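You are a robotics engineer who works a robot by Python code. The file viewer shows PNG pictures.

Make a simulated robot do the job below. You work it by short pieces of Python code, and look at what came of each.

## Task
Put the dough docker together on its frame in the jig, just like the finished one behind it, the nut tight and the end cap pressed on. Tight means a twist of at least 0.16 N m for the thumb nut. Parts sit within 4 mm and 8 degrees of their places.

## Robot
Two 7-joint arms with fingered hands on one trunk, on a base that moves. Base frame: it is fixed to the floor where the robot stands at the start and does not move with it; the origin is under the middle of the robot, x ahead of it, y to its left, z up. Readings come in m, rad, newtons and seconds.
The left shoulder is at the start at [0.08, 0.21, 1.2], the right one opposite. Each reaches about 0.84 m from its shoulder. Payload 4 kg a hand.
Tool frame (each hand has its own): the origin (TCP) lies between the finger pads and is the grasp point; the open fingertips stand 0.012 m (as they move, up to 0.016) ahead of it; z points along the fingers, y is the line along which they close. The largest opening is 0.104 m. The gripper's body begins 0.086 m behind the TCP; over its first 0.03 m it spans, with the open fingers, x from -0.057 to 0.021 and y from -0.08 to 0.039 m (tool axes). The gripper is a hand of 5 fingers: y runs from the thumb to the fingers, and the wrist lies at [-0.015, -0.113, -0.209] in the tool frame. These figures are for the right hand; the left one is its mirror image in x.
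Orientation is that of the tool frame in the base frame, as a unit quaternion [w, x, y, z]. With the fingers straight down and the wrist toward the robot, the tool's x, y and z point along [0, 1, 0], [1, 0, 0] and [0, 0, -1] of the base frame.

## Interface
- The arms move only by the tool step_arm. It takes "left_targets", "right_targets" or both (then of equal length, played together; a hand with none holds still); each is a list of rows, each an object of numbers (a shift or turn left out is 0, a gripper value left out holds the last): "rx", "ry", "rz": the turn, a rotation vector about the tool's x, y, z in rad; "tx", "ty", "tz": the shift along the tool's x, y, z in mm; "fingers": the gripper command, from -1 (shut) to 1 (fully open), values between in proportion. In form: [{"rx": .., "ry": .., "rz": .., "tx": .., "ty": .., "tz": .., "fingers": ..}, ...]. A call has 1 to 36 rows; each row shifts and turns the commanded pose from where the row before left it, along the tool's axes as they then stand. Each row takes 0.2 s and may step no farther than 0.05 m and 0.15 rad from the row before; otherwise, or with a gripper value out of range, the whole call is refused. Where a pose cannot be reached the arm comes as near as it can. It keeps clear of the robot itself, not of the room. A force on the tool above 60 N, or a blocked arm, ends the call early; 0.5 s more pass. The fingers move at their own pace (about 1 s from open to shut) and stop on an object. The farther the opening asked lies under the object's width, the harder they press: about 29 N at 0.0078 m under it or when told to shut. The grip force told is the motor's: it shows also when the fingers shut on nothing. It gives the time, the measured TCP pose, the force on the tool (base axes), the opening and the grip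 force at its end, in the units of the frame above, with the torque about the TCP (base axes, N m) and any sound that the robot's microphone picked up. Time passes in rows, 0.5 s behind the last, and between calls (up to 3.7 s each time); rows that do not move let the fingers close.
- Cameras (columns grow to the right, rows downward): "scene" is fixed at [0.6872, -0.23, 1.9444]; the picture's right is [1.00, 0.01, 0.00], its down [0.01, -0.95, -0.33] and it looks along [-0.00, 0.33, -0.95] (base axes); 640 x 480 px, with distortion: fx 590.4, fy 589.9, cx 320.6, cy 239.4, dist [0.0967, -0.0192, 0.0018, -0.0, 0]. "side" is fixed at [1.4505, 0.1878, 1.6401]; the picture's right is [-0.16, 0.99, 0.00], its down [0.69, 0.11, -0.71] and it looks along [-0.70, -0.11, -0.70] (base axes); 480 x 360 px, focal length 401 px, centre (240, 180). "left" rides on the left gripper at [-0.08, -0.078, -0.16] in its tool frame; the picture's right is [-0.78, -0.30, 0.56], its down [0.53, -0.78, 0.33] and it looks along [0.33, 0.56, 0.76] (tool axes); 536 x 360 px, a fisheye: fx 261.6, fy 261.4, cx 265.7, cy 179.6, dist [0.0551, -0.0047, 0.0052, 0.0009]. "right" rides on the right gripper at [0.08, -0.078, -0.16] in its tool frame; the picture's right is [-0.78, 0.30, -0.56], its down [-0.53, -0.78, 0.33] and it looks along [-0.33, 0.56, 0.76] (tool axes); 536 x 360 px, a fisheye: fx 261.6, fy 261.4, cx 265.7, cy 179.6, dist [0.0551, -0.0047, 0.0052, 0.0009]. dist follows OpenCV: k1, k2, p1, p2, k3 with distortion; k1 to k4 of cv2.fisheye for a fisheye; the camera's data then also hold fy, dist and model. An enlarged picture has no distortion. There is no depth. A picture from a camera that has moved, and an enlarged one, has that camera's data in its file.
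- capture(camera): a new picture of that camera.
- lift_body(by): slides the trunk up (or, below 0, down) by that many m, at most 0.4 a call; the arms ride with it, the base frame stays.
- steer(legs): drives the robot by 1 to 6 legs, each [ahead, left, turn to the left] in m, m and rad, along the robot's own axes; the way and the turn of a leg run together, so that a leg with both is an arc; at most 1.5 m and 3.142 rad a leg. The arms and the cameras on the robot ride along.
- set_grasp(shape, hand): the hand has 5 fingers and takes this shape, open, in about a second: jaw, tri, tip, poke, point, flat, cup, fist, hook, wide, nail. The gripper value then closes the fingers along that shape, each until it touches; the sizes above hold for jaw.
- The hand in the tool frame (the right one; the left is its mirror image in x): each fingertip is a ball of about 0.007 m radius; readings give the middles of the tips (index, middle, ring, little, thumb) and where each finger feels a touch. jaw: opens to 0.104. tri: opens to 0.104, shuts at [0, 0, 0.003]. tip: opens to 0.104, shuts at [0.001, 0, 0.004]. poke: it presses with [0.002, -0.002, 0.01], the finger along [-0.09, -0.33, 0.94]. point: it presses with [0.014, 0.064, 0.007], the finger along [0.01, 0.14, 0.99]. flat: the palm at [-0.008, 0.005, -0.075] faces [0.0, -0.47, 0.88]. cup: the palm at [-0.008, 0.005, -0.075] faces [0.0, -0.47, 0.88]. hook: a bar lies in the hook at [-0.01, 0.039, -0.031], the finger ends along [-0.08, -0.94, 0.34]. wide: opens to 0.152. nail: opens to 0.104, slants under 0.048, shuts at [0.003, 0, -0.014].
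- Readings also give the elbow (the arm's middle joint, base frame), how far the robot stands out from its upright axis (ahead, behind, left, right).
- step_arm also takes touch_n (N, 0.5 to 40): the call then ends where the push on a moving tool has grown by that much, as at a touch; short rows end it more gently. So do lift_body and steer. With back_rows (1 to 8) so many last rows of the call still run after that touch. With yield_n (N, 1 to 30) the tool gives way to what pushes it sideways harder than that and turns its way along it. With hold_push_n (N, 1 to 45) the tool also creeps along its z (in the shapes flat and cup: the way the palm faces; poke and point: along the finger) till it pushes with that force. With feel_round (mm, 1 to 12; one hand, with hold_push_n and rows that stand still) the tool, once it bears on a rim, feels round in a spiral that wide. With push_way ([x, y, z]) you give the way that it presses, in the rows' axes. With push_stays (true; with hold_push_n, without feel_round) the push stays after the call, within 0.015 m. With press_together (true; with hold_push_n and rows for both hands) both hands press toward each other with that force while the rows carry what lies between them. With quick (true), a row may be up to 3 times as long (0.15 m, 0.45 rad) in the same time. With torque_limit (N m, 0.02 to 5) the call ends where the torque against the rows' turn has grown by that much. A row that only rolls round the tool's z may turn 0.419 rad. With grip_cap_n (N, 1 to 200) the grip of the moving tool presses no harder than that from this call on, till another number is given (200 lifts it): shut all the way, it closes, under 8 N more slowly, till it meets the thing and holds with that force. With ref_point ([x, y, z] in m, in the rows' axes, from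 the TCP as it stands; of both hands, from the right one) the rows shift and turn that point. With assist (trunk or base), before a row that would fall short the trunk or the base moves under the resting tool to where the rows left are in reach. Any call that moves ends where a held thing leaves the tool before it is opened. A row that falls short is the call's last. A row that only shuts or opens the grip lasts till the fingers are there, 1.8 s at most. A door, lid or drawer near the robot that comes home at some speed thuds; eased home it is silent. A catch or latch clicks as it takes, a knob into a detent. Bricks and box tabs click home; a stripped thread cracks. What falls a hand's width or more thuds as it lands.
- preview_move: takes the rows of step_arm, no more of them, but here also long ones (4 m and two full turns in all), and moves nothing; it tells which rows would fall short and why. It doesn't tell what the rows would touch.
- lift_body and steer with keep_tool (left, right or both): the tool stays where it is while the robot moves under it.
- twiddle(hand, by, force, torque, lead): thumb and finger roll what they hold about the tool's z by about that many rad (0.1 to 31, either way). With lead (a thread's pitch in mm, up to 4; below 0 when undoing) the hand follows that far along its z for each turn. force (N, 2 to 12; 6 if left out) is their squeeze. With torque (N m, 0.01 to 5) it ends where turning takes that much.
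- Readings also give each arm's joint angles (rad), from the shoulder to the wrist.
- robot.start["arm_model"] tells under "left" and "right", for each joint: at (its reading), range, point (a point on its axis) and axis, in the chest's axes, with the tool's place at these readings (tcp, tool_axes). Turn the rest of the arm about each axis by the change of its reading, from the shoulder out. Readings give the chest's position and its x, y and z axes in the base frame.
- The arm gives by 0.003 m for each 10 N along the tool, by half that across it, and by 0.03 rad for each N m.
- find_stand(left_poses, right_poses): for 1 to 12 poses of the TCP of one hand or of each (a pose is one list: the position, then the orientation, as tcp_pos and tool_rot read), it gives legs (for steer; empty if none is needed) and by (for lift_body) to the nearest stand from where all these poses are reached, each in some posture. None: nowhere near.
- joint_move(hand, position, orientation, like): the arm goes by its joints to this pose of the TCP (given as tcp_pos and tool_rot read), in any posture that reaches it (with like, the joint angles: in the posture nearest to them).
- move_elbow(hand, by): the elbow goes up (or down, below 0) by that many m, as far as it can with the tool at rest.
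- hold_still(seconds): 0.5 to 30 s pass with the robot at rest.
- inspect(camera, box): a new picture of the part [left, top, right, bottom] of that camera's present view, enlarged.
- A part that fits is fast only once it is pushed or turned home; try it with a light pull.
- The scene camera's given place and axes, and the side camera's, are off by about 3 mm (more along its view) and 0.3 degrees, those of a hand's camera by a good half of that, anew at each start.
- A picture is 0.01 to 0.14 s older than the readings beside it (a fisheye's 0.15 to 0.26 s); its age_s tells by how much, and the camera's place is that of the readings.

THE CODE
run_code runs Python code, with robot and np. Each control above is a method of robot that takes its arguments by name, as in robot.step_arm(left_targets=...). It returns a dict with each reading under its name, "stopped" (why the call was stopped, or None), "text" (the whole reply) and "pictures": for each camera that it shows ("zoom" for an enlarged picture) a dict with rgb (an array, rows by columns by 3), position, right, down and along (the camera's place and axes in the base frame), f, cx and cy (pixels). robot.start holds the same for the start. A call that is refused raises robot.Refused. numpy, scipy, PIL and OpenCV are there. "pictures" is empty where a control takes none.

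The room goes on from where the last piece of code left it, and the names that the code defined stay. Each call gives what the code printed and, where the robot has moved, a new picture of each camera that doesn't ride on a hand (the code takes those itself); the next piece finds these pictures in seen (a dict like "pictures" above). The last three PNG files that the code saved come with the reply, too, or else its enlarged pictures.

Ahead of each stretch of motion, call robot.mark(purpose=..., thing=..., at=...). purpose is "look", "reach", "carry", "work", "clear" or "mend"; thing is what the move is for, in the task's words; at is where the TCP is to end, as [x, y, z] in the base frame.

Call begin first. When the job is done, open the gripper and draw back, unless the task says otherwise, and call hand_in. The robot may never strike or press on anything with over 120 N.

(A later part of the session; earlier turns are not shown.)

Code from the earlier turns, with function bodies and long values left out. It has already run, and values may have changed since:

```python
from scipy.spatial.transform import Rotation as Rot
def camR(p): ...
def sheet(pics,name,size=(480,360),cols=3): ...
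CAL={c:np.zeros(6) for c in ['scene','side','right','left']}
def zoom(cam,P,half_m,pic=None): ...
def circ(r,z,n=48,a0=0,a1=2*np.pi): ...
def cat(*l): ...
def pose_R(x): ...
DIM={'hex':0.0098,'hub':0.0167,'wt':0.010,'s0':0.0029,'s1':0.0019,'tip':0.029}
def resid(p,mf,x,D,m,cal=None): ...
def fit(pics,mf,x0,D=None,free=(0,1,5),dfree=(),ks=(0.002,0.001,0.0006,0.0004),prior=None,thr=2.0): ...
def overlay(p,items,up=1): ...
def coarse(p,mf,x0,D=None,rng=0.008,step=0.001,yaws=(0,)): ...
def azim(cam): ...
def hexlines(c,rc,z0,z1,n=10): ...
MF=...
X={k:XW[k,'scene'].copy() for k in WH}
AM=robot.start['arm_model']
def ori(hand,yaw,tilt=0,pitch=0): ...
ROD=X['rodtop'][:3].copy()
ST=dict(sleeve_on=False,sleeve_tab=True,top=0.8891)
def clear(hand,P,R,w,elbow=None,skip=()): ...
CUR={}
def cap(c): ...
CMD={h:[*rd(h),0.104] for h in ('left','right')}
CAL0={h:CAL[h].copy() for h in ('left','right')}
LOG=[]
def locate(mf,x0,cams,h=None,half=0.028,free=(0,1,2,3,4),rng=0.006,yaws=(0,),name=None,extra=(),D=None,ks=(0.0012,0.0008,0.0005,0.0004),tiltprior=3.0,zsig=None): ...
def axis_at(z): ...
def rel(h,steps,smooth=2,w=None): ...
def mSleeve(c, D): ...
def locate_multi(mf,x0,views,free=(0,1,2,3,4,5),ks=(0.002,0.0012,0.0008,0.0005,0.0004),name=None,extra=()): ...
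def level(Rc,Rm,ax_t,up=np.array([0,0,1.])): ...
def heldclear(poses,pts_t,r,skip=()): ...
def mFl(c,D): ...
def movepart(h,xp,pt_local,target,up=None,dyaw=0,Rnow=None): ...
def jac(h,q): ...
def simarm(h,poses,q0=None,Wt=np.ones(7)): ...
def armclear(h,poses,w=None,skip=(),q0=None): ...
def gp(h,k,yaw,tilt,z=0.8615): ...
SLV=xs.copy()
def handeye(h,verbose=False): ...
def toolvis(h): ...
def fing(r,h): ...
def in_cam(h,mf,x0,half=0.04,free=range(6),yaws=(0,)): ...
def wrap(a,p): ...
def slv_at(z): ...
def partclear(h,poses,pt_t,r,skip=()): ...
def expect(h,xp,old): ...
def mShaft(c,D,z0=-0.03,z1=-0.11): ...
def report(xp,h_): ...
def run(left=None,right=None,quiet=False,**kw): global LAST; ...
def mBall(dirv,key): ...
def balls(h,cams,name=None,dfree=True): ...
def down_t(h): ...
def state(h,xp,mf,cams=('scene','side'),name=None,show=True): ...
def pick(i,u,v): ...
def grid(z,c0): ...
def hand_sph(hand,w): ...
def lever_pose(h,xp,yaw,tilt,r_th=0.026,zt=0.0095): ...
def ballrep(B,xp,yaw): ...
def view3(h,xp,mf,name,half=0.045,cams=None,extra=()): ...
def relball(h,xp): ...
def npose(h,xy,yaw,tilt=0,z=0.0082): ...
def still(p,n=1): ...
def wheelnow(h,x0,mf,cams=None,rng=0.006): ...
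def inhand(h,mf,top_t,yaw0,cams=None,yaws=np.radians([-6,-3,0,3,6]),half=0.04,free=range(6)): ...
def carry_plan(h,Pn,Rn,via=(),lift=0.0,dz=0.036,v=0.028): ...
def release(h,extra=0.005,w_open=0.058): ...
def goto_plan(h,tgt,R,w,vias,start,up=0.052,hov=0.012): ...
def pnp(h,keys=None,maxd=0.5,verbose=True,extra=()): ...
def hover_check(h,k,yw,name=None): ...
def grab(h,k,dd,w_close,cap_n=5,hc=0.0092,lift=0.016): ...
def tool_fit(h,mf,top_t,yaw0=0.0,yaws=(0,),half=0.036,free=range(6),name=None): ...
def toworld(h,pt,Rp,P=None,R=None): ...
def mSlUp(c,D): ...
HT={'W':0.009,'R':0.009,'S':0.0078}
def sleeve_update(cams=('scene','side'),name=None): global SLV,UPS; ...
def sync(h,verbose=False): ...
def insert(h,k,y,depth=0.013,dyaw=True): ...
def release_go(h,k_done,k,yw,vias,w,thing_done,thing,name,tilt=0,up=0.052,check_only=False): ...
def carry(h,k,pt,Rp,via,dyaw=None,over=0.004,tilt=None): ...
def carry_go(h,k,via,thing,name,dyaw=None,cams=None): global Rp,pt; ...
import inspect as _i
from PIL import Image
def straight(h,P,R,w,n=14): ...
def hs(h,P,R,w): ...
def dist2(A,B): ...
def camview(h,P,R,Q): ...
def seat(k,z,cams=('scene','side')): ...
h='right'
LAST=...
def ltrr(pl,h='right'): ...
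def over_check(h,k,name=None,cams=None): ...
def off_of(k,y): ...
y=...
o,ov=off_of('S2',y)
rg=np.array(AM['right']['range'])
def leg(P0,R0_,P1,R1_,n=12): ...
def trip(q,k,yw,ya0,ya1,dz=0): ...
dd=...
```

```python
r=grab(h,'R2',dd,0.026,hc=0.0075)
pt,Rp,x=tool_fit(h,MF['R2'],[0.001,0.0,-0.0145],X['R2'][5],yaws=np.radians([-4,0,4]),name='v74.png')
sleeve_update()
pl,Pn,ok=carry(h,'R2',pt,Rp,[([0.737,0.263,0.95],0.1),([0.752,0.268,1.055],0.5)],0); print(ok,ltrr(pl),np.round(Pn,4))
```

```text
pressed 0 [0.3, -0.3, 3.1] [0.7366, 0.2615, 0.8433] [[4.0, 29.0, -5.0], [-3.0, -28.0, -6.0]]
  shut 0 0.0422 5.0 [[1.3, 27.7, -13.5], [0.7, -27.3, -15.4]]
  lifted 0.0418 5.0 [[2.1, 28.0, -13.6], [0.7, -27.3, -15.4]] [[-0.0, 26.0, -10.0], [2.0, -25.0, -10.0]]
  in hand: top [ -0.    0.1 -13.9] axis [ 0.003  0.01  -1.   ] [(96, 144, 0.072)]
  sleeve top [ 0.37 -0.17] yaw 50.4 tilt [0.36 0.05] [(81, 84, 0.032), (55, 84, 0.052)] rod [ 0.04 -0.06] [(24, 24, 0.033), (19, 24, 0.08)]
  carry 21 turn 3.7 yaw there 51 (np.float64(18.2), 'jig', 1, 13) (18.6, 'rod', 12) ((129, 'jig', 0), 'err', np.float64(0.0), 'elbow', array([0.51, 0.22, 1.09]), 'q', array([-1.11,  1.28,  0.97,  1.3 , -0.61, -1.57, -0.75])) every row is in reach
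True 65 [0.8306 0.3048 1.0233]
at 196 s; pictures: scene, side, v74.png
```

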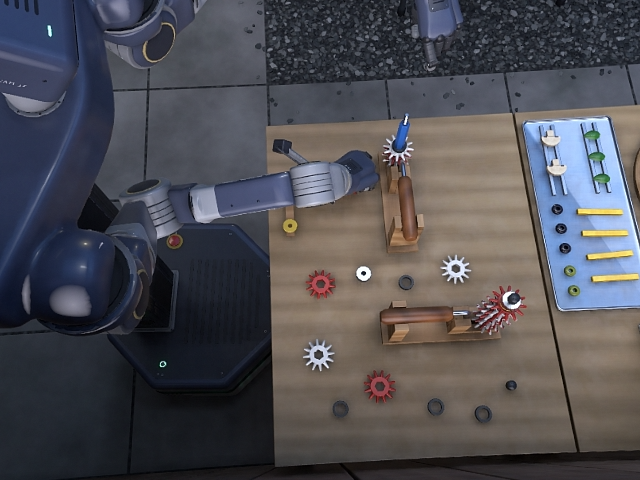

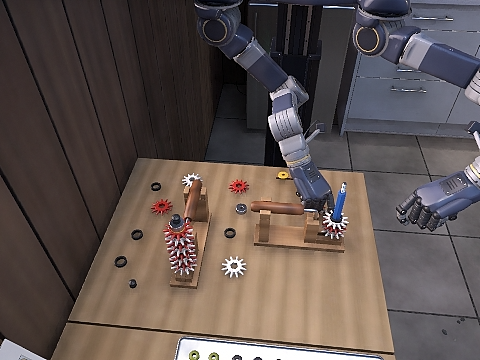

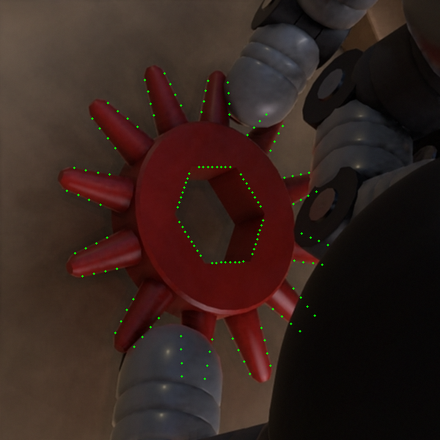

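```python
def place(k,via,thing,n,dyaw=0,depth=0.013):
    global y,r
    y=carry_go(h,k,via,thing,f'v{n}.png',dyaw=dyaw,cams=(h,'left' if h=='right' else 'scene'))
    if y is None: return False
    o,ov=off_of(k,y); dyw=abs(np.degrees(wrap(SLV[5]-y[5],np.pi/3))) if k[0] in 'WR' else 0; tl=np.degrees(np.hypot(*y[3:5]))
    if o<0.0028 and 0.002<ov<0.007 and dyw<5 and tl<8:
        r=insert(h,k,y,depth=depth)
        cap('left'); cap('right'); sheet([zoom(c,SLV[:3],0.033,CUR[c]) for c in ('right','left')],f'v{n}b.png',size=(480,400),cols=2)
        return r['stopped'] is None
    print('not inserted',o,ov,dyw,tl); return False
ok=place('R2',[([0.737,0.263,0.95],0.1),([0.752,0.268,1.055],0.5)],'red wheel',75)
for tl in (0,-2,-4,-6):
    out=[]
    for yw in (-20,-15,-10,-5,0,5):
        P,R=npose(h,X['S3'],yw,tl); c=min((clear(h,P+[0,0,dz],R,0.038) for dz in (0,0.02,0.04,0.06,0.09,0.12)),key=lambda a:a[0]); out.append(f"{yw}:{c[0]*1000:.0f}{c[1]}")
    print(tl,out)
```

```text
carry 21 turn 3.7 yaw there 51 (np.float64(18.2), 'jig', 1, 13) (18.6, 'rod', 12) ((129, 'jig', 0), 'err', np.float64(0.0), 'elbow', array([0.51, 0.22, 1.09]), 'q', array([-1.11,  1.28,  0.97,  1.3 , -0.61, -1.57, -0.75])) every row is in reach
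  there 0.0416 4.7 [0.3, 0.7, 0.1]
 pnp right [ 1.1 -1.8 -1.2  0.6  1.3 -1.9] sd [2.5 2.5 2.5 1.2 1.2 1.2] 
 pnp left [-0.1 -0.   3.7 -0.6  0.5  0.9] sd [1.9 1.5 1.2 0.4 0.6 0.7] rodflat:0.04 wa2:0.07
  in hand: top [  0.4  -0.1 -14.6] axis [-0.003  0.018 -1.   ] [(113, 144, 0.035)]
 bottom off axis mm [-0.79  1.33] over sleeve top 5.0 over collar 141.2 yaw err -0.0 tilt [-0.6  0.7]
  stereo [(113, 144, 0.046), (77, 144, 0.108)] bottom off axis mm [-0.61  1.4 ] over sleeve top 4.7 over collar 140.8 yaw err -0.0 tilt [-0.6  0.7]
  vis-cmd [0.7 1.2 1.3]
  inserted None [-0.1, -0.2, -0.6] 0.0416 5.0
0 ['-20:5mjig', '-15:6mjig', '-10:7mjig', '-5:6mjig', '0:6mjig', '5:5mjig']
-2 ['-20:8mjig', '-15:9mjig', '-10:9mjig', '-5:9mjig', '0:9mjig', '5:8mjig']
-4 ['-20:10mjig', '-15:12mjig', '-10:12mjig', '-5:13mjig', '0:13mjig', '5:12mjig']
-6 ['-20:13mjig', '-15:14mjig', '-10:15mjig', '-5:16mjig', '0:16mjig', '5:15mjig']
at 202 s; pictures: scene, side, v75.png, v75b.png
```

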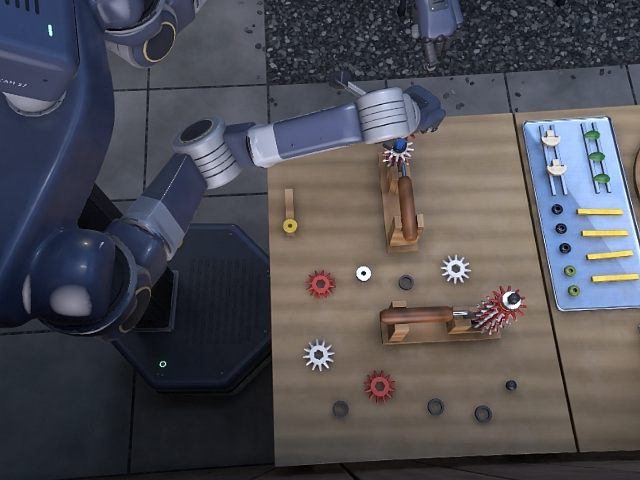

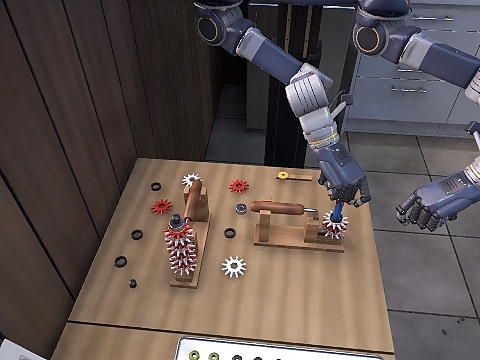

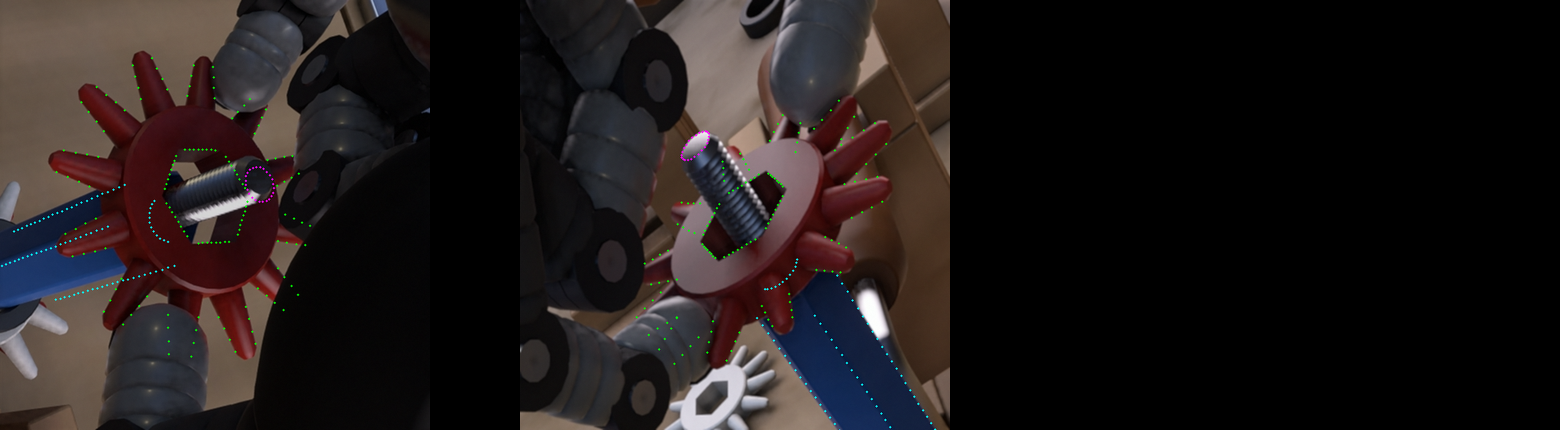

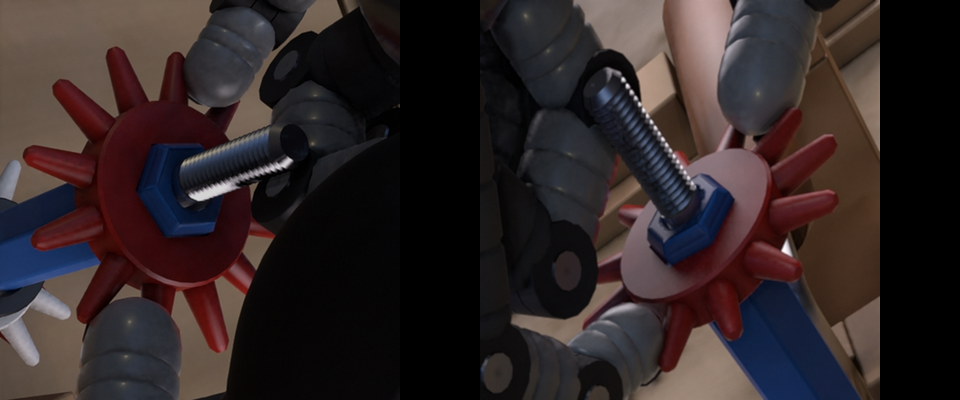

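```python
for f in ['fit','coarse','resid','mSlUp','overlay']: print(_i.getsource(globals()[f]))
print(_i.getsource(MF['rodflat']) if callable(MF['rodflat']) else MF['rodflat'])
Image.fromarray(seen['side']['rgb']).save('v59.png')
```

```text
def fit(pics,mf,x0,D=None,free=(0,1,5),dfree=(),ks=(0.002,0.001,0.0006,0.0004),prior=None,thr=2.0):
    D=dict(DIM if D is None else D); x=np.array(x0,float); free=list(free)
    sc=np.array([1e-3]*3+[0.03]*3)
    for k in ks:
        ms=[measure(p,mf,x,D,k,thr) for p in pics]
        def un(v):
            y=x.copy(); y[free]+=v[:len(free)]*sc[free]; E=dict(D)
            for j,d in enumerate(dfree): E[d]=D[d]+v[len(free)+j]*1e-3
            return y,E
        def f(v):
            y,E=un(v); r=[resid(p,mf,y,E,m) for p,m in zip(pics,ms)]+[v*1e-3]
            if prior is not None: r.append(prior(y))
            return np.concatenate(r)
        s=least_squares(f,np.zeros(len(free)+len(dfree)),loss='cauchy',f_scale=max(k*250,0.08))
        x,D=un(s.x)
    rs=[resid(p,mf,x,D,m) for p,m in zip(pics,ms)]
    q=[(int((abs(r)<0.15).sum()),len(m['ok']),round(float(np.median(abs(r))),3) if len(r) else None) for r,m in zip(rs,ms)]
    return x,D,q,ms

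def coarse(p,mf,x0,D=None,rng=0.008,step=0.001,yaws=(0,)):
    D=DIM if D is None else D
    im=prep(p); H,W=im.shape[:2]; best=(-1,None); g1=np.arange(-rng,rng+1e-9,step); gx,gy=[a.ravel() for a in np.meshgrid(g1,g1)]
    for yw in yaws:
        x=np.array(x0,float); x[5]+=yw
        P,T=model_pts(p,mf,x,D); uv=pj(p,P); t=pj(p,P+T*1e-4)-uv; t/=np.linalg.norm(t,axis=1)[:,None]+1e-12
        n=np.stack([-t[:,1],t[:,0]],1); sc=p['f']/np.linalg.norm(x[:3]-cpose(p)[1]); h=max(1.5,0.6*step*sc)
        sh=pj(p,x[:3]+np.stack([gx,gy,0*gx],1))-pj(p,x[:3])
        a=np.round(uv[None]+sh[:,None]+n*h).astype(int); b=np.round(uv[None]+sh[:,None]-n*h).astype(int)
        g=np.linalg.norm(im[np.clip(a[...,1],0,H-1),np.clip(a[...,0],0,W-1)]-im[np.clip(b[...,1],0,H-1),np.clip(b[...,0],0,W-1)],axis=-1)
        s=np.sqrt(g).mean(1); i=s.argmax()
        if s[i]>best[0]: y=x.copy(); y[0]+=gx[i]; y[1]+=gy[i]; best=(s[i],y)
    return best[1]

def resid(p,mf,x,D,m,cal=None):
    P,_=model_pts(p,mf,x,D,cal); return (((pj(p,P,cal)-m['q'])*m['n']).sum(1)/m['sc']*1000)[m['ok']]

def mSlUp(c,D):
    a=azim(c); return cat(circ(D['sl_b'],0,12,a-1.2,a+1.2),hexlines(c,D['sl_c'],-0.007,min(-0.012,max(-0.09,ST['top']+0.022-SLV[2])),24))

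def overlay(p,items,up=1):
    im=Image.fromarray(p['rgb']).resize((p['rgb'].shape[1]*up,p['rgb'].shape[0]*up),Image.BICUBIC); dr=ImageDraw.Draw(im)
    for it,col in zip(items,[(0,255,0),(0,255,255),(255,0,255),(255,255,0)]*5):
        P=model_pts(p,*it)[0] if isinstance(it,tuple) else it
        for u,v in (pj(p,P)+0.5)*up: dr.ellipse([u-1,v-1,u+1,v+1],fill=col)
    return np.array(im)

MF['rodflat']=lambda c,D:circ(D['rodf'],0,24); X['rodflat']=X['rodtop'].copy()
at 202 s; pictures: v59.png
```

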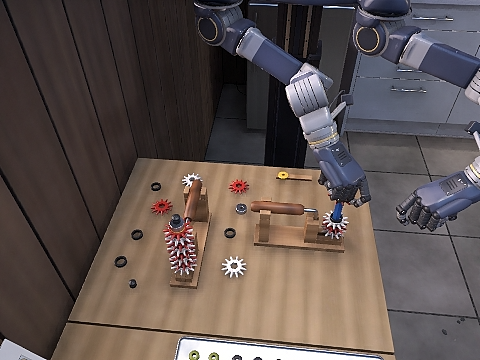

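```python
def mAxle(c,D):
    o=pose_R(SLV).T@(X['rodflat'][:3]-SLV[:3]); a=azim(c); P1,T1=circ(D['rodf'],0,24)
    zz=np.linspace(-0.003,-0.012,8); sil=[np.c_[np.full(8,0.00395*np.cos(a+s)),np.full(8,0.00395*np.sin(a+s)),zz] for s in (1.55,-1.55)]
    lo=max(-0.06,ST['top']+0.015-SLV[2])
    L=[(P1+o,T1),(np.vstack(sil)+o,np.tile([0,0,1.],(16,1)))]
    if lo<-0.02: L.append(hexlines(c,D['sl_c'],-0.008,lo,14))
    return cat(*L)
def relcal(h,verbose=True):
    z=zoom(h,SLV[:3],0.04,CUR[h]); x=coarse(z,mAxle,SLV,rng=0.003,step=0.0003)
    x,_,q,_=fit([z],mAxle,x,free=(0,1),ks=(0.0008,0.0005,0.0004)); d=x[:3]-SLV[:3]
    good=q[0][0]>=22 and np.linalg.norm(d)<0.003
    if good: CAL[h]=CAL[h]+np.r_[0,0,0,camR(CUR[h])@(-d)]
    if verbose: print('  relcal',h,np.round(d[:2]*1000,2),q,good)
    return z,d if good else d*0
def over_check(h,k,name=None,cams=None):
    o='left' if h=='right' else 'right'
    pnp(h,extra=['rodflat']); mf=MF[k]; _,d=relcal(h); LOG[-1]['C']=LOG[-1]['C']-d
    if cams and o in cams: pnp(o,extra=['rodflat'],verbose=False); relcal(o)
    xe=toworld(h,pt,Rp,*toolvis(h))
    p2,R2,x=tool_fit(h,mf,pt,xe[5],yaws=np.radians([-4,0,4]) if k[0] in 'WR' else (0,),free=range(6) if k[0] in 'WR' else (0,1,2,3,4),half=0.036 if k[0] in 'WR' else 0.026)
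    report(x,HT[k[0]])
    zs=[zoom(c,x[:3],0.036 if k[0] in 'WR' else 0.026,CUR[c] if c in('left','right') else None) for c in (cams or (h,'scene'))]
    y,_,q,_=fit(zs,mf,x,free=(0,1,2),ks=(0.0012,0.0008,0.0005,0.0004)); print('  stereo',q,end=''); report(y,HT[k[0]])
    if name: sheet([overlay(z,[(mf,y,DIM),(mAxle,SLV,DIM)]) for z in zs],name,size=(480,400),cols=2)
    return x,y,p2,R2
CAL0['left']=np.array([-0.1,-0.4,3.6,-0.7,0.5,1.05])*1e-3
x,y,_,_=over_check(h,'R2','v76.png',('right','left'))
ST['top']=0.9564
dd=release_go(h,'R2','S3',-5,[([0.835,0.25,1.07],0.3),([0.846,0.085,1.03],0.95),([0.846,0.063,0.98],1)],0.038,'red wheel','spacer','v77.png',tilt=-3,check_only=True)
```

```text
pnp right [ 1.1 -2.2 -1.2  1.1  1.4 -2.1] sd [2.4 2.4 2.5 0.4 0.4 1.1] rodflat:0.02
  relcal right [-0.04  0.03] [(47, 82, 0.065)] True
  relcal left [1.14 0.93] [(34, 82, 0.121)] True
  in hand: top [  0.6  -0.2 -14.8] axis [-0.004  0.014 -1.   ] [(94, 144, 0.048)]
 bottom off axis mm [ 0.58 -0.55] over sleeve top -13.0 over collar 123.2 yaw err 0.1 tilt [-0.4  0.6]
  stereo [(97, 144, 0.059), (30, 144, 0.16)] bottom off axis mm [ 0.5  -0.54] over sleeve top -12.9 over collar 123.3 yaw err 0.1 tilt [-0.4  0.6]
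  goto S3 23 (np.float64(11.2), 'mjig', 16, 20) at grasp (np.float64(0.011173293412260504), 'mjig') ((91, 'mjig', 20), 'err', np.float64(0.0), 'elbow', array([0.46, 0.15, 0.97]), 'q', array([-1.15,  0.77,  1.26,  1.67, -0.7 , -1.21, -0.19])) every row is in reach
at 202 s; pictures: scene, side, v76.png
```

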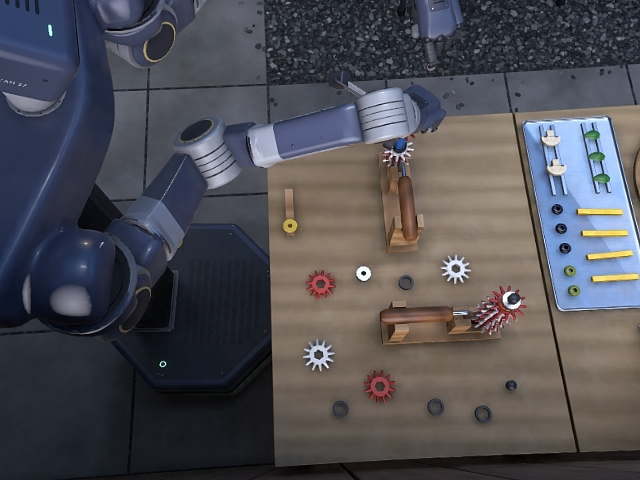

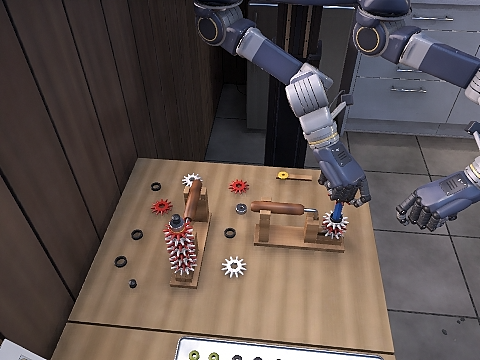

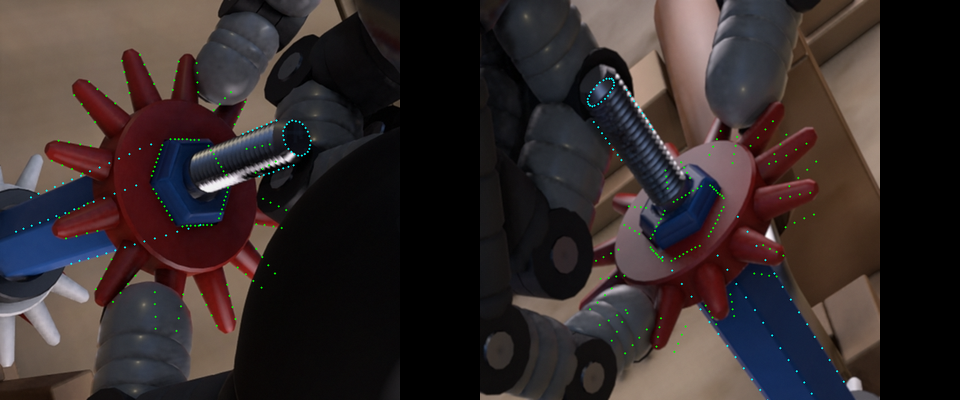

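```python
def relcal(h,verbose=True):
    z=zoom(h,SLV[:3],0.04,CUR[h]); x=coarse(z,mAxle,SLV,rng=0.0024,step=0.0003)
    x,_,q,ms=fit([z],mAxle,x,free=(0,1),ks=(0.0008,0.0005,0.0004)); d=x[:3]-SLV[:3]
    e=np.full(len(ms[0]['ok']),9.); e[ms[0]['ok']]=resid(z,mAxle,x,DIM,ms[0]); ntip=int((abs(e[:24])<0.15).sum())
    u=(SLV[:3]-CUR[h]['position'])*[1,1,0]; u/=np.linalg.norm(u)
    if ntip<13: d=d-u*(d@u)
    good=q[0][0]>=20 and np.linalg.norm(d)<0.0026
    if good: CAL[h]=CAL[h]+np.r_[0,0,0,camR(CUR[h])@(-d)]
    if verbose: print('  relcal',h,np.round(d[:2]*1000,2),q,ntip,good)
    return z,d if good else d*0
def over_check(h,k,name=None,cams=None):
    o='left' if h=='right' else 'right'
    pnp(h,extra=['rodflat']); mf=MF[k]; _,d=relcal(h); LOG[-1]['C']=LOG[-1]['C']-d
    if cams and o in cams: cap(o); CAL[o]=CAL0[o].copy()
    xe=toworld(h,pt,Rp,*toolvis(h))
    p2,R2,x=tool_fit(h,mf,pt,xe[5],yaws=np.radians([-4,0,4]) if k[0] in 'WR' else (0,),free=range(6) if k[0] in 'WR' else (0,1,2,3,4),half=0.036 if k[0] in 'WR' else 0.026)
    report(x,HT[k[0]])
    zs=[zoom(c,x[:3],0.036 if k[0] in 'WR' else 0.026,CUR[c] if c in('left','right') else None) for c in (cams or (h,'scene'))]
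    y,_,q,_=fit(zs,mf,x,free=(0,1,2),ks=(0.0012,0.0008,0.0005,0.0004)); print('  stereo',q,end=''); report(y,HT[k[0]])
    if name: sheet([overlay(z,[(mf,y,DIM),(mAxle,SLV,DIM)]) for z in zs],name,size=(480,400),cols=2)
    return x,y,p2,R2
dd=release_go(h,'R2','S3',-5,[([0.835,0.25,1.07],0.3),([0.846,0.085,1.03],0.95),([0.846,0.063,0.98],1)],0.038,'red wheel','spacer','v77.png',tilt=-3)
print(dd,np.round((toolvis(h)[0]-CMD[h][0])*1000,1),LAST['right_ft_force'])
```

```text
goto S3 23 (np.float64(11.2), 'mjig', 16, 20) at grasp (np.float64(0.011173293412260504), 'mjig') ((91, 'mjig', 20), 'err', np.float64(0.0), 'elbow', array([0.46, 0.15, 0.97]), 'q', array([-1.15,  0.77,  1.26,  1.67, -0.7 , -1.21, -0.19])) every row is in reach
 pnp right [ 0.8 -3.8 -0.8  2.6  0.9 -2.3] sd [2.3 2.3 2.5 0.5 0.5 0.6] S3:0.06
 hover S3 along/across/height vis [ 0.7  1.3 22.1] reading [ 0.6  1.7 20.2] yaw err -0.1
[-0.0008 -0.0012 -0.0221] [1.8 0.8 2.4] [0.9, -0.4, -0.7]
at 208 s; pictures: scene, side, v77.png
```

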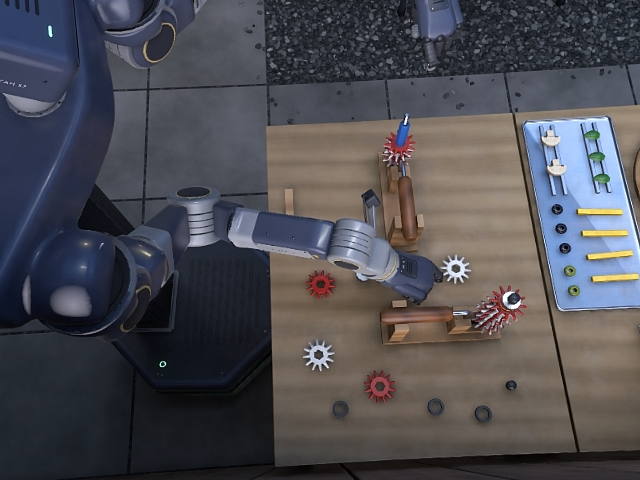

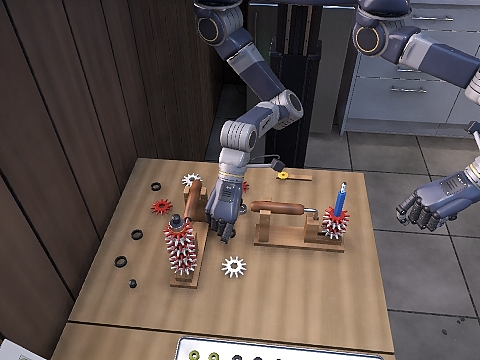

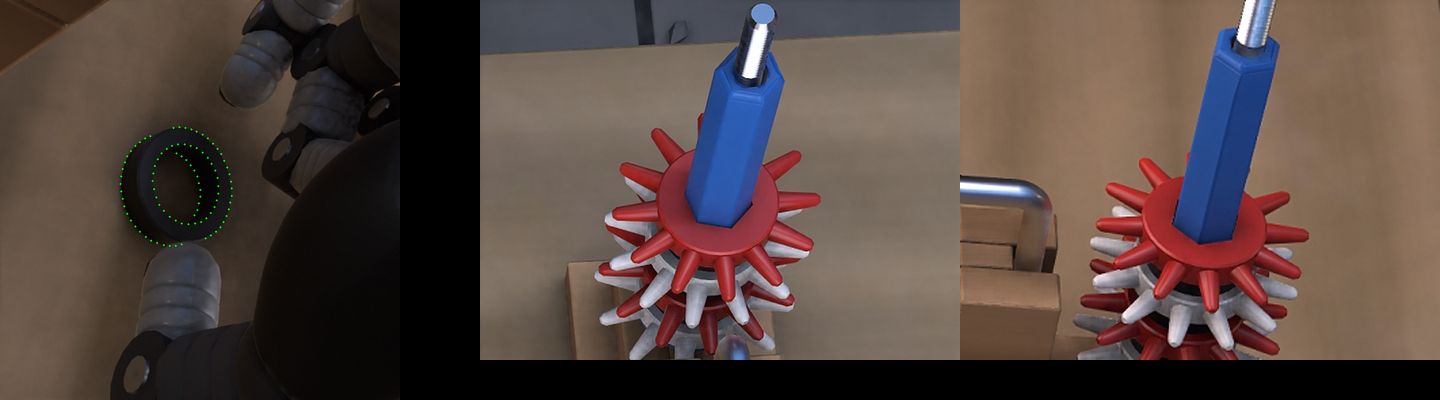

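```python
x,zs=seat('R2',0.9564)
dd[2]=-0.0215
r=grab(h,'S3',dd,0.012,hc=0.006)
pt,Rp,x=tool_fit(h,MF['S3'],[0.001,-0.001,-0.014],0,free=(0,1,2,3,4),half=0.028,name='v78.png')
sleeve_update()
pl,Pn,ok=carry(h,'S3',pt,Rp,[([0.846,0.063,0.96],0.0),([0.844,0.10,1.035],0.2)],15); print(ok,ltrr(pl),np.round(Pn,4))
```

```text
seat R2 top z 0.956 expected 0.9564 off [ 0.6 -0.2] yaw 49.8 [(108, 144, 0.047), (109, 144, 0.052)]
  pressed 0 [-0.2, -0.7, 2.6] [0.8445, 0.0604, 0.8436] [[6.0, 23.0, -7.0], None]
  shut 0 0.0238 4.7 [[1.7, 18.7, -15.3], [2.7, -19.4, -15.4]]
  lifted 0.0234 5.0 [[1.2, 18.9, -13.8], [3.2, -18.9, -15.2]] [[3.0, 14.0, -13.0], [3.0, -13.0, -15.0]]
  in hand: top [  1.4  -0.3 -13.8] axis [-0.057  0.007 -0.998] [(65, 92, 0.053)]
  sleeve top [ 0.77 -0.38] yaw 47.5 tilt [0.5  0.07] [(74, 84, 0.031), (62, 84, 0.075)] rod [ 0.13 -0.05] [(24, 24, 0.037), (18, 24, 0.092)]
  carry 25 turn 15.0 yaw there 10 (np.float64(10.2), 'mjig', 0, 17) (17.4, 'rod', 16) ((92, 'mjig', 0), 'err', np.float64(0.0), 'elbow', array([0.47, 0.22, 1.07]), 'q', array([-1.24,  1.22,  0.84,  1.27, -1.04, -1.46,  0.06])) every row is in reach
True 88 [0.8314 0.3023 1.0223]
at 212 s; pictures: scene, side, v78.png
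```

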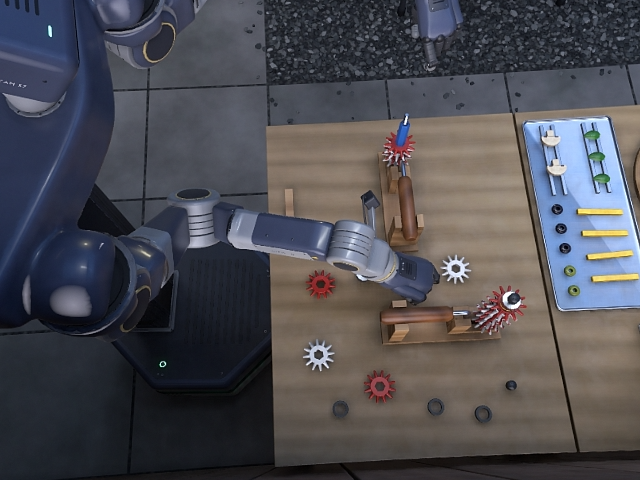

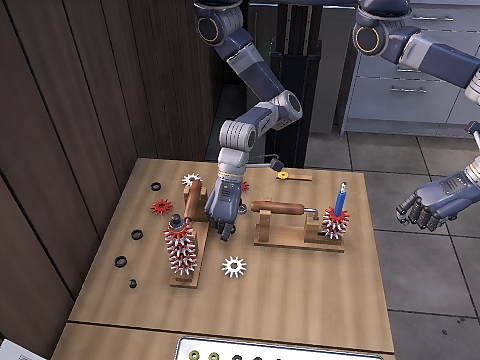

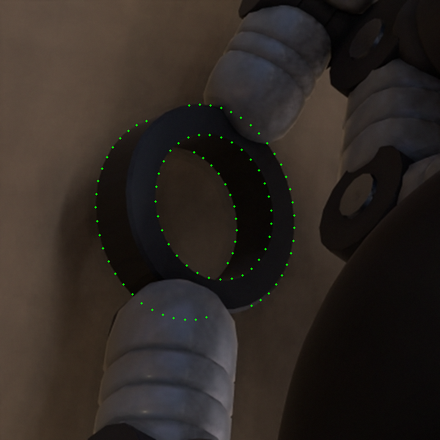

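```python
ok=place('S3',[([0.846,0.063,0.96],0.0),([0.844,0.10,1.035],0.2)],'spacer',79,dyaw=15)
print(np.degrees(X['W3'][5]))
dd=release_go(h,'S3','W3',9.4,[([0.865,0.25,1.07],0.3),([0.925,0.125,1.03],0.9),([0.941,0.092,0.97],1)],0.05,'spacer','white wheel','v77.png',up=0.055,check_only=True)
```

```text
carry 25 turn 15.0 yaw there 10 (np.float64(10.2), 'mjig', 0, 17) (17.4, 'rod', 16) ((92, 'mjig', 0), 'err', np.float64(0.0), 'elbow', array([0.47, 0.22, 1.07]), 'q', array([-1.24,  1.22,  0.84,  1.27, -1.04, -1.46,  0.06])) every row is in reach
  there 0.0234 5.2 [-0.3, 0.0, -0.3]
 pnp right [ 0.8 -2.3 -1.1  1.3  0.9 -1.8] sd [2.4 2.4 2.5 0.4 0.4 1.1] rodflat:0.02
  relcal right [-0.04  0.03] [(63, 82, 0.037)] 24 True
  in hand: top [  1.7  -0.6 -14.4] axis [-0.062  0.007 -0.998] [(64, 92, 0.058)]
 bottom off axis mm [-0.36  0.67] over sleeve top 5.0 over collar 141.2 yaw err 27.3 tilt [0.7 0.6]
  stereo [(59, 92, 0.058), (66, 92, 0.072)] bottom off axis mm [-0.07  0.53] over sleeve top 4.6 over collar 140.8 yaw err 27.3 tilt [0.7 0.6]
  vis-cmd [1.2 0.4 1.5]
  inserted None [1.7, -0.7, 0.4] 0.0234 4.9
24.43552651382234
  goto W3 21 (np.float64(20.4), 'model', 13, 18) at grasp (np.float64(0.01411606650592739), 'jig') ((58, 'jig', 18), 'err', np.float64(0.0), 'elbow', array([0.55, 0.15, 1.01]), 'q', array([-0.81,  0.97,  1.16,  1.26, -0.59, -1.12, -0.47])) every row is in reach
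at 219 s; pictures: scene, side, v79.png, v79b.png
```

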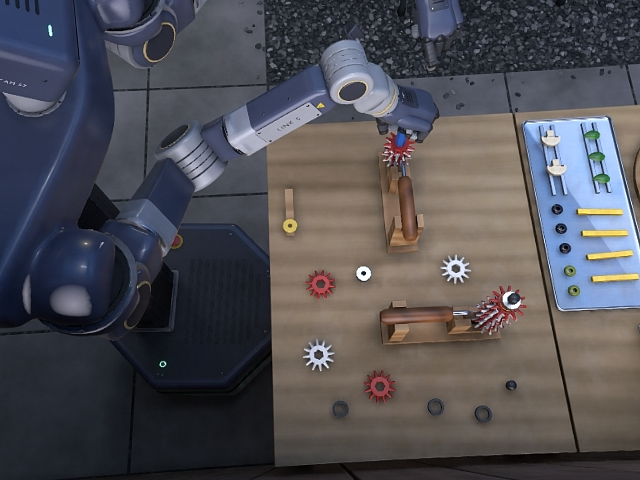

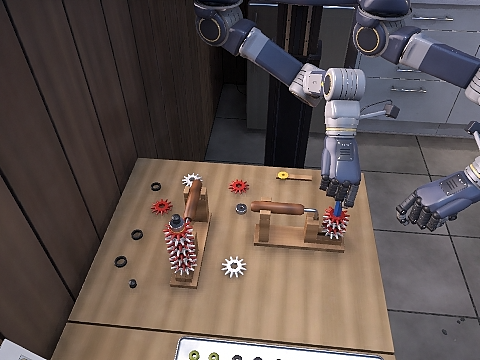

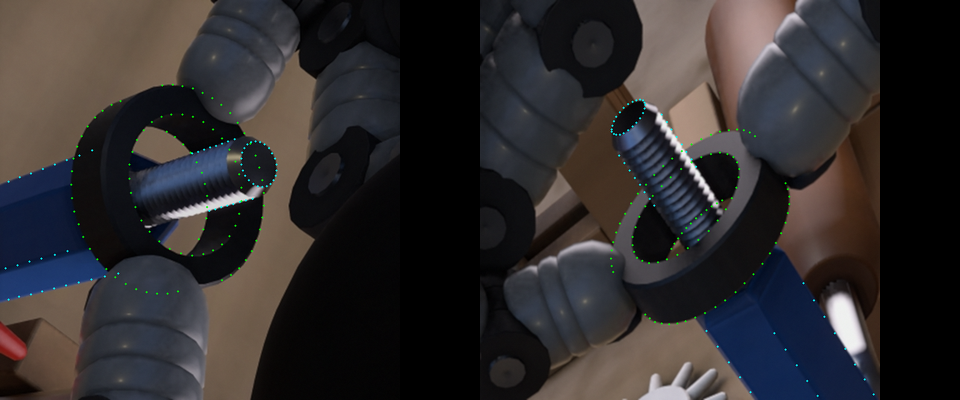

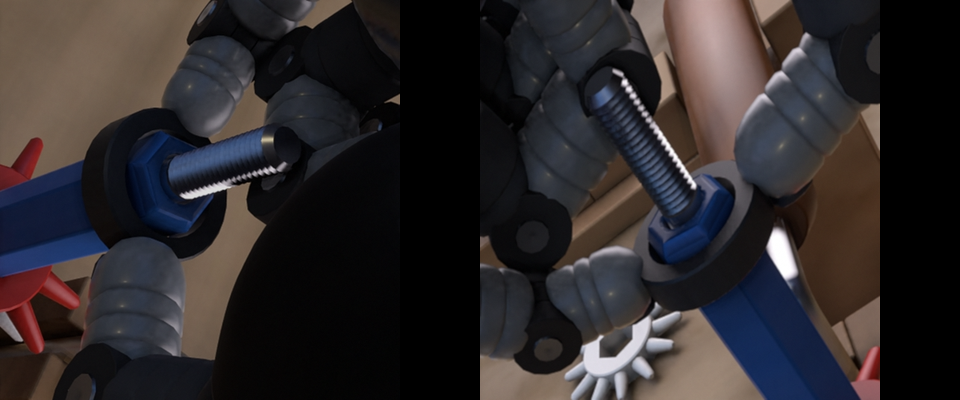

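```python
dd=release_go(h,'S3','W3',9.4,[([0.865,0.25,1.07],0.3),([0.925,0.125,1.03],0.9),([0.941,0.092,0.97],1)],0.05,'spacer','white wheel','v80.png',up=0.055)
ST['top']=0.9642; print(dd,np.round((toolvis(h)[0]-CMD[h][0])*1000,1),LAST['right_ft_force'])
```

```text
goto W3 21 (np.float64(20.4), 'model', 13, 18) at grasp (np.float64(0.01411606650592739), 'jig') ((58, 'jig', 18), 'err', np.float64(0.0), 'elbow', array([0.55, 0.15, 1.01]), 'q', array([-0.81,  0.97,  1.16,  1.26, -0.59, -1.12, -0.47])) every row is in reach
 pnp right [ 1.  -2.2 -0.1  1.8  1.2 -1.4] sd [2.1 2.1 1.6 0.4 0.4 0.8] W3:0.05
 hover W3 along/across/height vis [-0.1  0.4 20.6] reading [-1.3  0.7 20. ] yaw err 0.1
[ 0.0001 -0.0004 -0.0206] [ 0.8 -0.3  0.9] [0.2, -0.3, 0.6]
at 224 s; pictures: scene, side, v80.png
```

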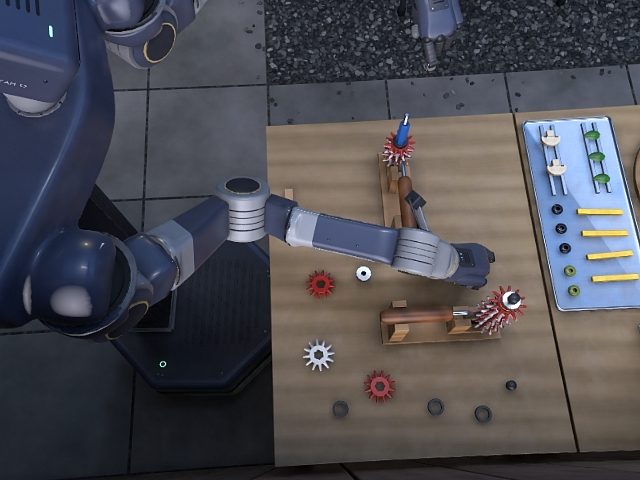

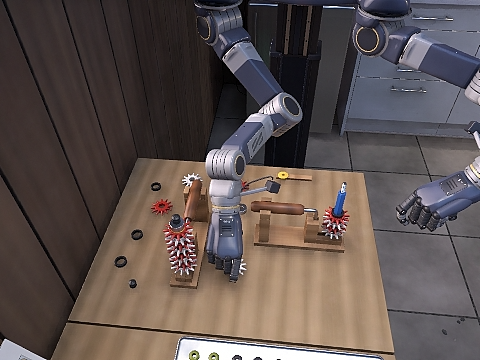

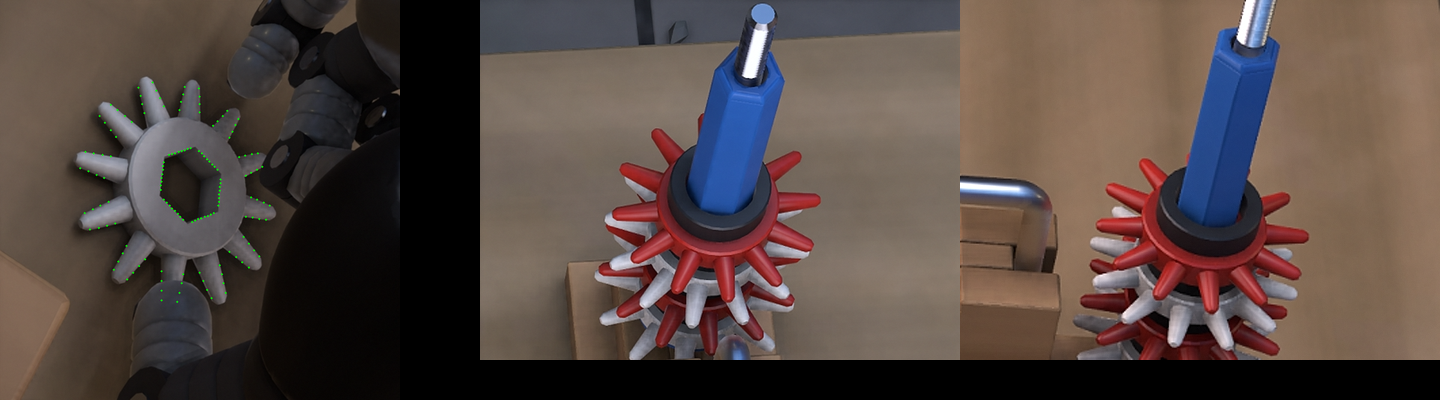

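```python
r=grab(h,'W3',dd,0.026,hc=0.0075)
pt,Rp,x=tool_fit(h,MF['W3'],[0.001,0.0,-0.0145],X['W3'][5],yaws=np.radians([-4,0,4]),name='v81.png')
sleeve_update(name='v81b.png')
pl,Pn,ok=carry(h,'W3',pt,Rp,[([0.939,0.092,0.95],0.0),([0.92,0.135,1.04],0.3)],15); print(ok,ltrr(pl),np.round(Pn,4))
```

```text
pressed 0 [0.3, -0.4, 4.3] [0.9405, 0.0852, 0.8448] [[5.0, 30.0, -5.0], [-3.0, -29.0, -5.0]]
  shut 0 0.042 5.0 [[0.6, 27.8, -13.7], [1.7, -27.6, -15.5]]
  lifted 0.0419 4.8 [[0.6, 27.8, -13.7], [1.7, -27.6, -15.5]] [[0.0, 26.0, -10.0], [4.0, -24.0, -10.0]]
  in hand: top [  0.5   0.4 -14.5] axis [-0.007  0.014 -1.   ] [(112, 144, 0.071)]
  sleeve top [ 0.81 -0.4 ] yaw 47.7 tilt [0.6 0.1] [(76, 84, 0.033), (59, 84, 0.084)] rod [ 0.17 -0.05] [(24, 24, 0.04), (18, 24, 0.078)]
  carry 24 turn 24.7 yaw there 34 (np.float64(19.7), 'model', 0, 16) (19.1, 'rod', 15) ((61, 'jig', 0), 'err', np.float64(0.0), 'elbow', array([0.49, 0.22, 1.08]), 'q', array([-1.18,  1.23,  0.92,  1.34, -0.74, -1.5 , -0.43])) every row is in reach
True 72 [0.8311 0.3038 1.0227]
at 229 s; pictures: scene, side, v81.png, v81b.png
```

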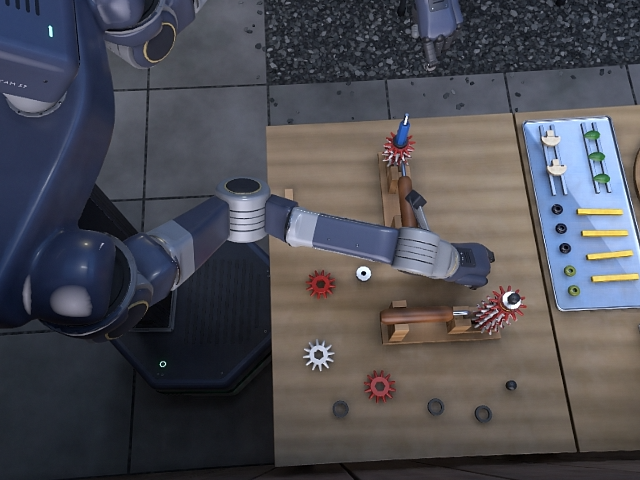

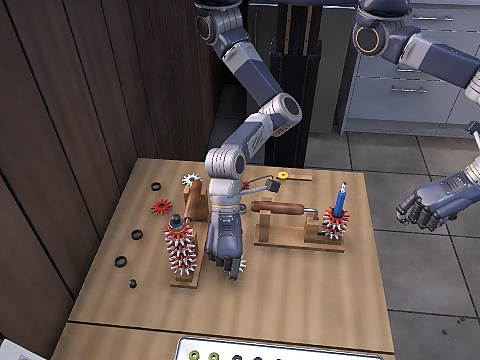

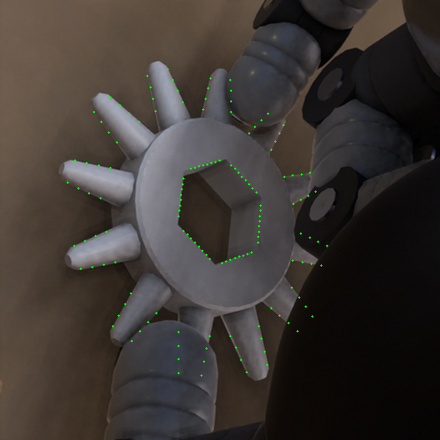

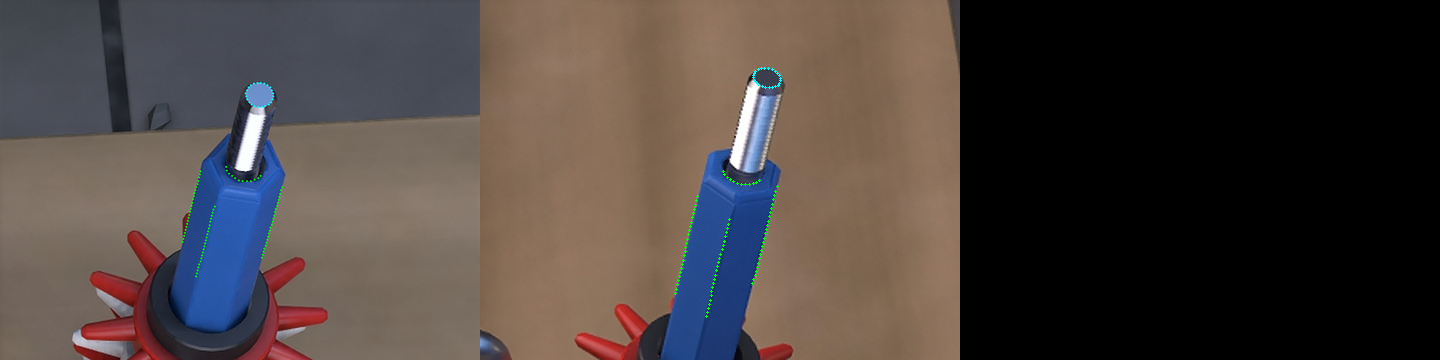

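```python
ok=place('W3',[([0.939,0.092,0.95],0.0),([0.92,0.135,1.04],0.3)],'white wheel',82,dyaw=15)
for k,yw,v in (('S6',-20,[([0.835,0.25,1.07],0.15),([0.86,-0.02,1.035],0.8),([0.882,-0.14,0.99],1)]),
               ('S7',-10,[([0.835,0.25,1.07],0.15),([0.86,-0.03,1.035],0.8),([0.90,-0.14,1.0],1),([0.96,-0.172,0.95],1)]),
               ('S5',-20,[([0.82,0.25,1.07],0.15),([0.74,-0.05,1.03],0.8)])):
    release_go(h,'W3',k,yw,v,0.038,'white wheel','spacer','v77.png',up=0.055,check_only=True)
```

```text
carry 24 turn 24.7 yaw there 34 (np.float64(19.7), 'model', 0, 16) (19.1, 'rod', 15) ((61, 'jig', 0), 'err', np.float64(0.0), 'elbow', array([0.49, 0.22, 1.08]), 'q', array([-1.18,  1.23,  0.92,  1.34, -0.74, -1.5 , -0.43])) every row is in reach
  there 0.0419 4.8 [-0.3, -0.5, 0.0]
 pnp right [ 1.3 -2.6 -1.1  1.6  1.5 -2. ] sd [2.4 2.4 2.5 0.4 0.4 1.1] rodflat:0.01
  relcal right [-0.04 -0.03] [(57, 82, 0.07)] 22 True
  in hand: top [  0.4   0.7 -14.1] axis [-0.005  0.018 -1.   ] [(105, 144, 0.049)]
 bottom off axis mm [-1.23  0.61] over sleeve top 5.6 over collar 141.8 yaw err -0.3 tilt [0.1 1.1]
  stereo [(108, 144, 0.076), (93, 144, 0.068)] bottom off axis mm [-0.52  0.47] over sleeve top 4.7 over collar 140.8 yaw err -0.3 tilt [0.1 1.1]
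  vis-cmd [-0.5  0.6  3. ]
  inserted None [0.4, -0.9, 0.8] 0.0418 4.9
  goto S6 28 (np.float64(22.4), 'rod', 0, 25) at grasp (np.float64(0.021919411297203994), 'mjig') ((60, 'mjig', 25), 'err', np.float64(0.0), 'elbow', array([0.59, 0.09, 1.  ]), 'q', array([-0.52,  0.93,  1.31,  1.52, -0.58, -1.18, -0.53])) every row is in reach
  goto S7 29 (np.float64(11.6), 'wall', 20, 26) at grasp (np.float64(0.011639355489627454), 'wall') ((34, 'wall', 23), 'err', np.float64(0.0), 'elbow', array([0.64, 0.04, 1.04]), 'q', array([-0.26,  1.07,  1.21,  1.11, -0.6 , -1.09, -0.64])) every row is in reach
  goto S5 28 (np.float64(20.0), 'rod', 0, 25) at grasp (np.float64(0.030580135202274775), 'wall') ((74, 'wall', 22), 'err', np.float64(0.0), 'elbow', array([0.52, 0.13, 0.97]), 'q', array([-0.85,  0.77,  1.74,  2.1 , -0.31, -1.41, -0.84])) every row is in reach
at 236 s; pictures: scene, side, v82.png, v82b.png
```

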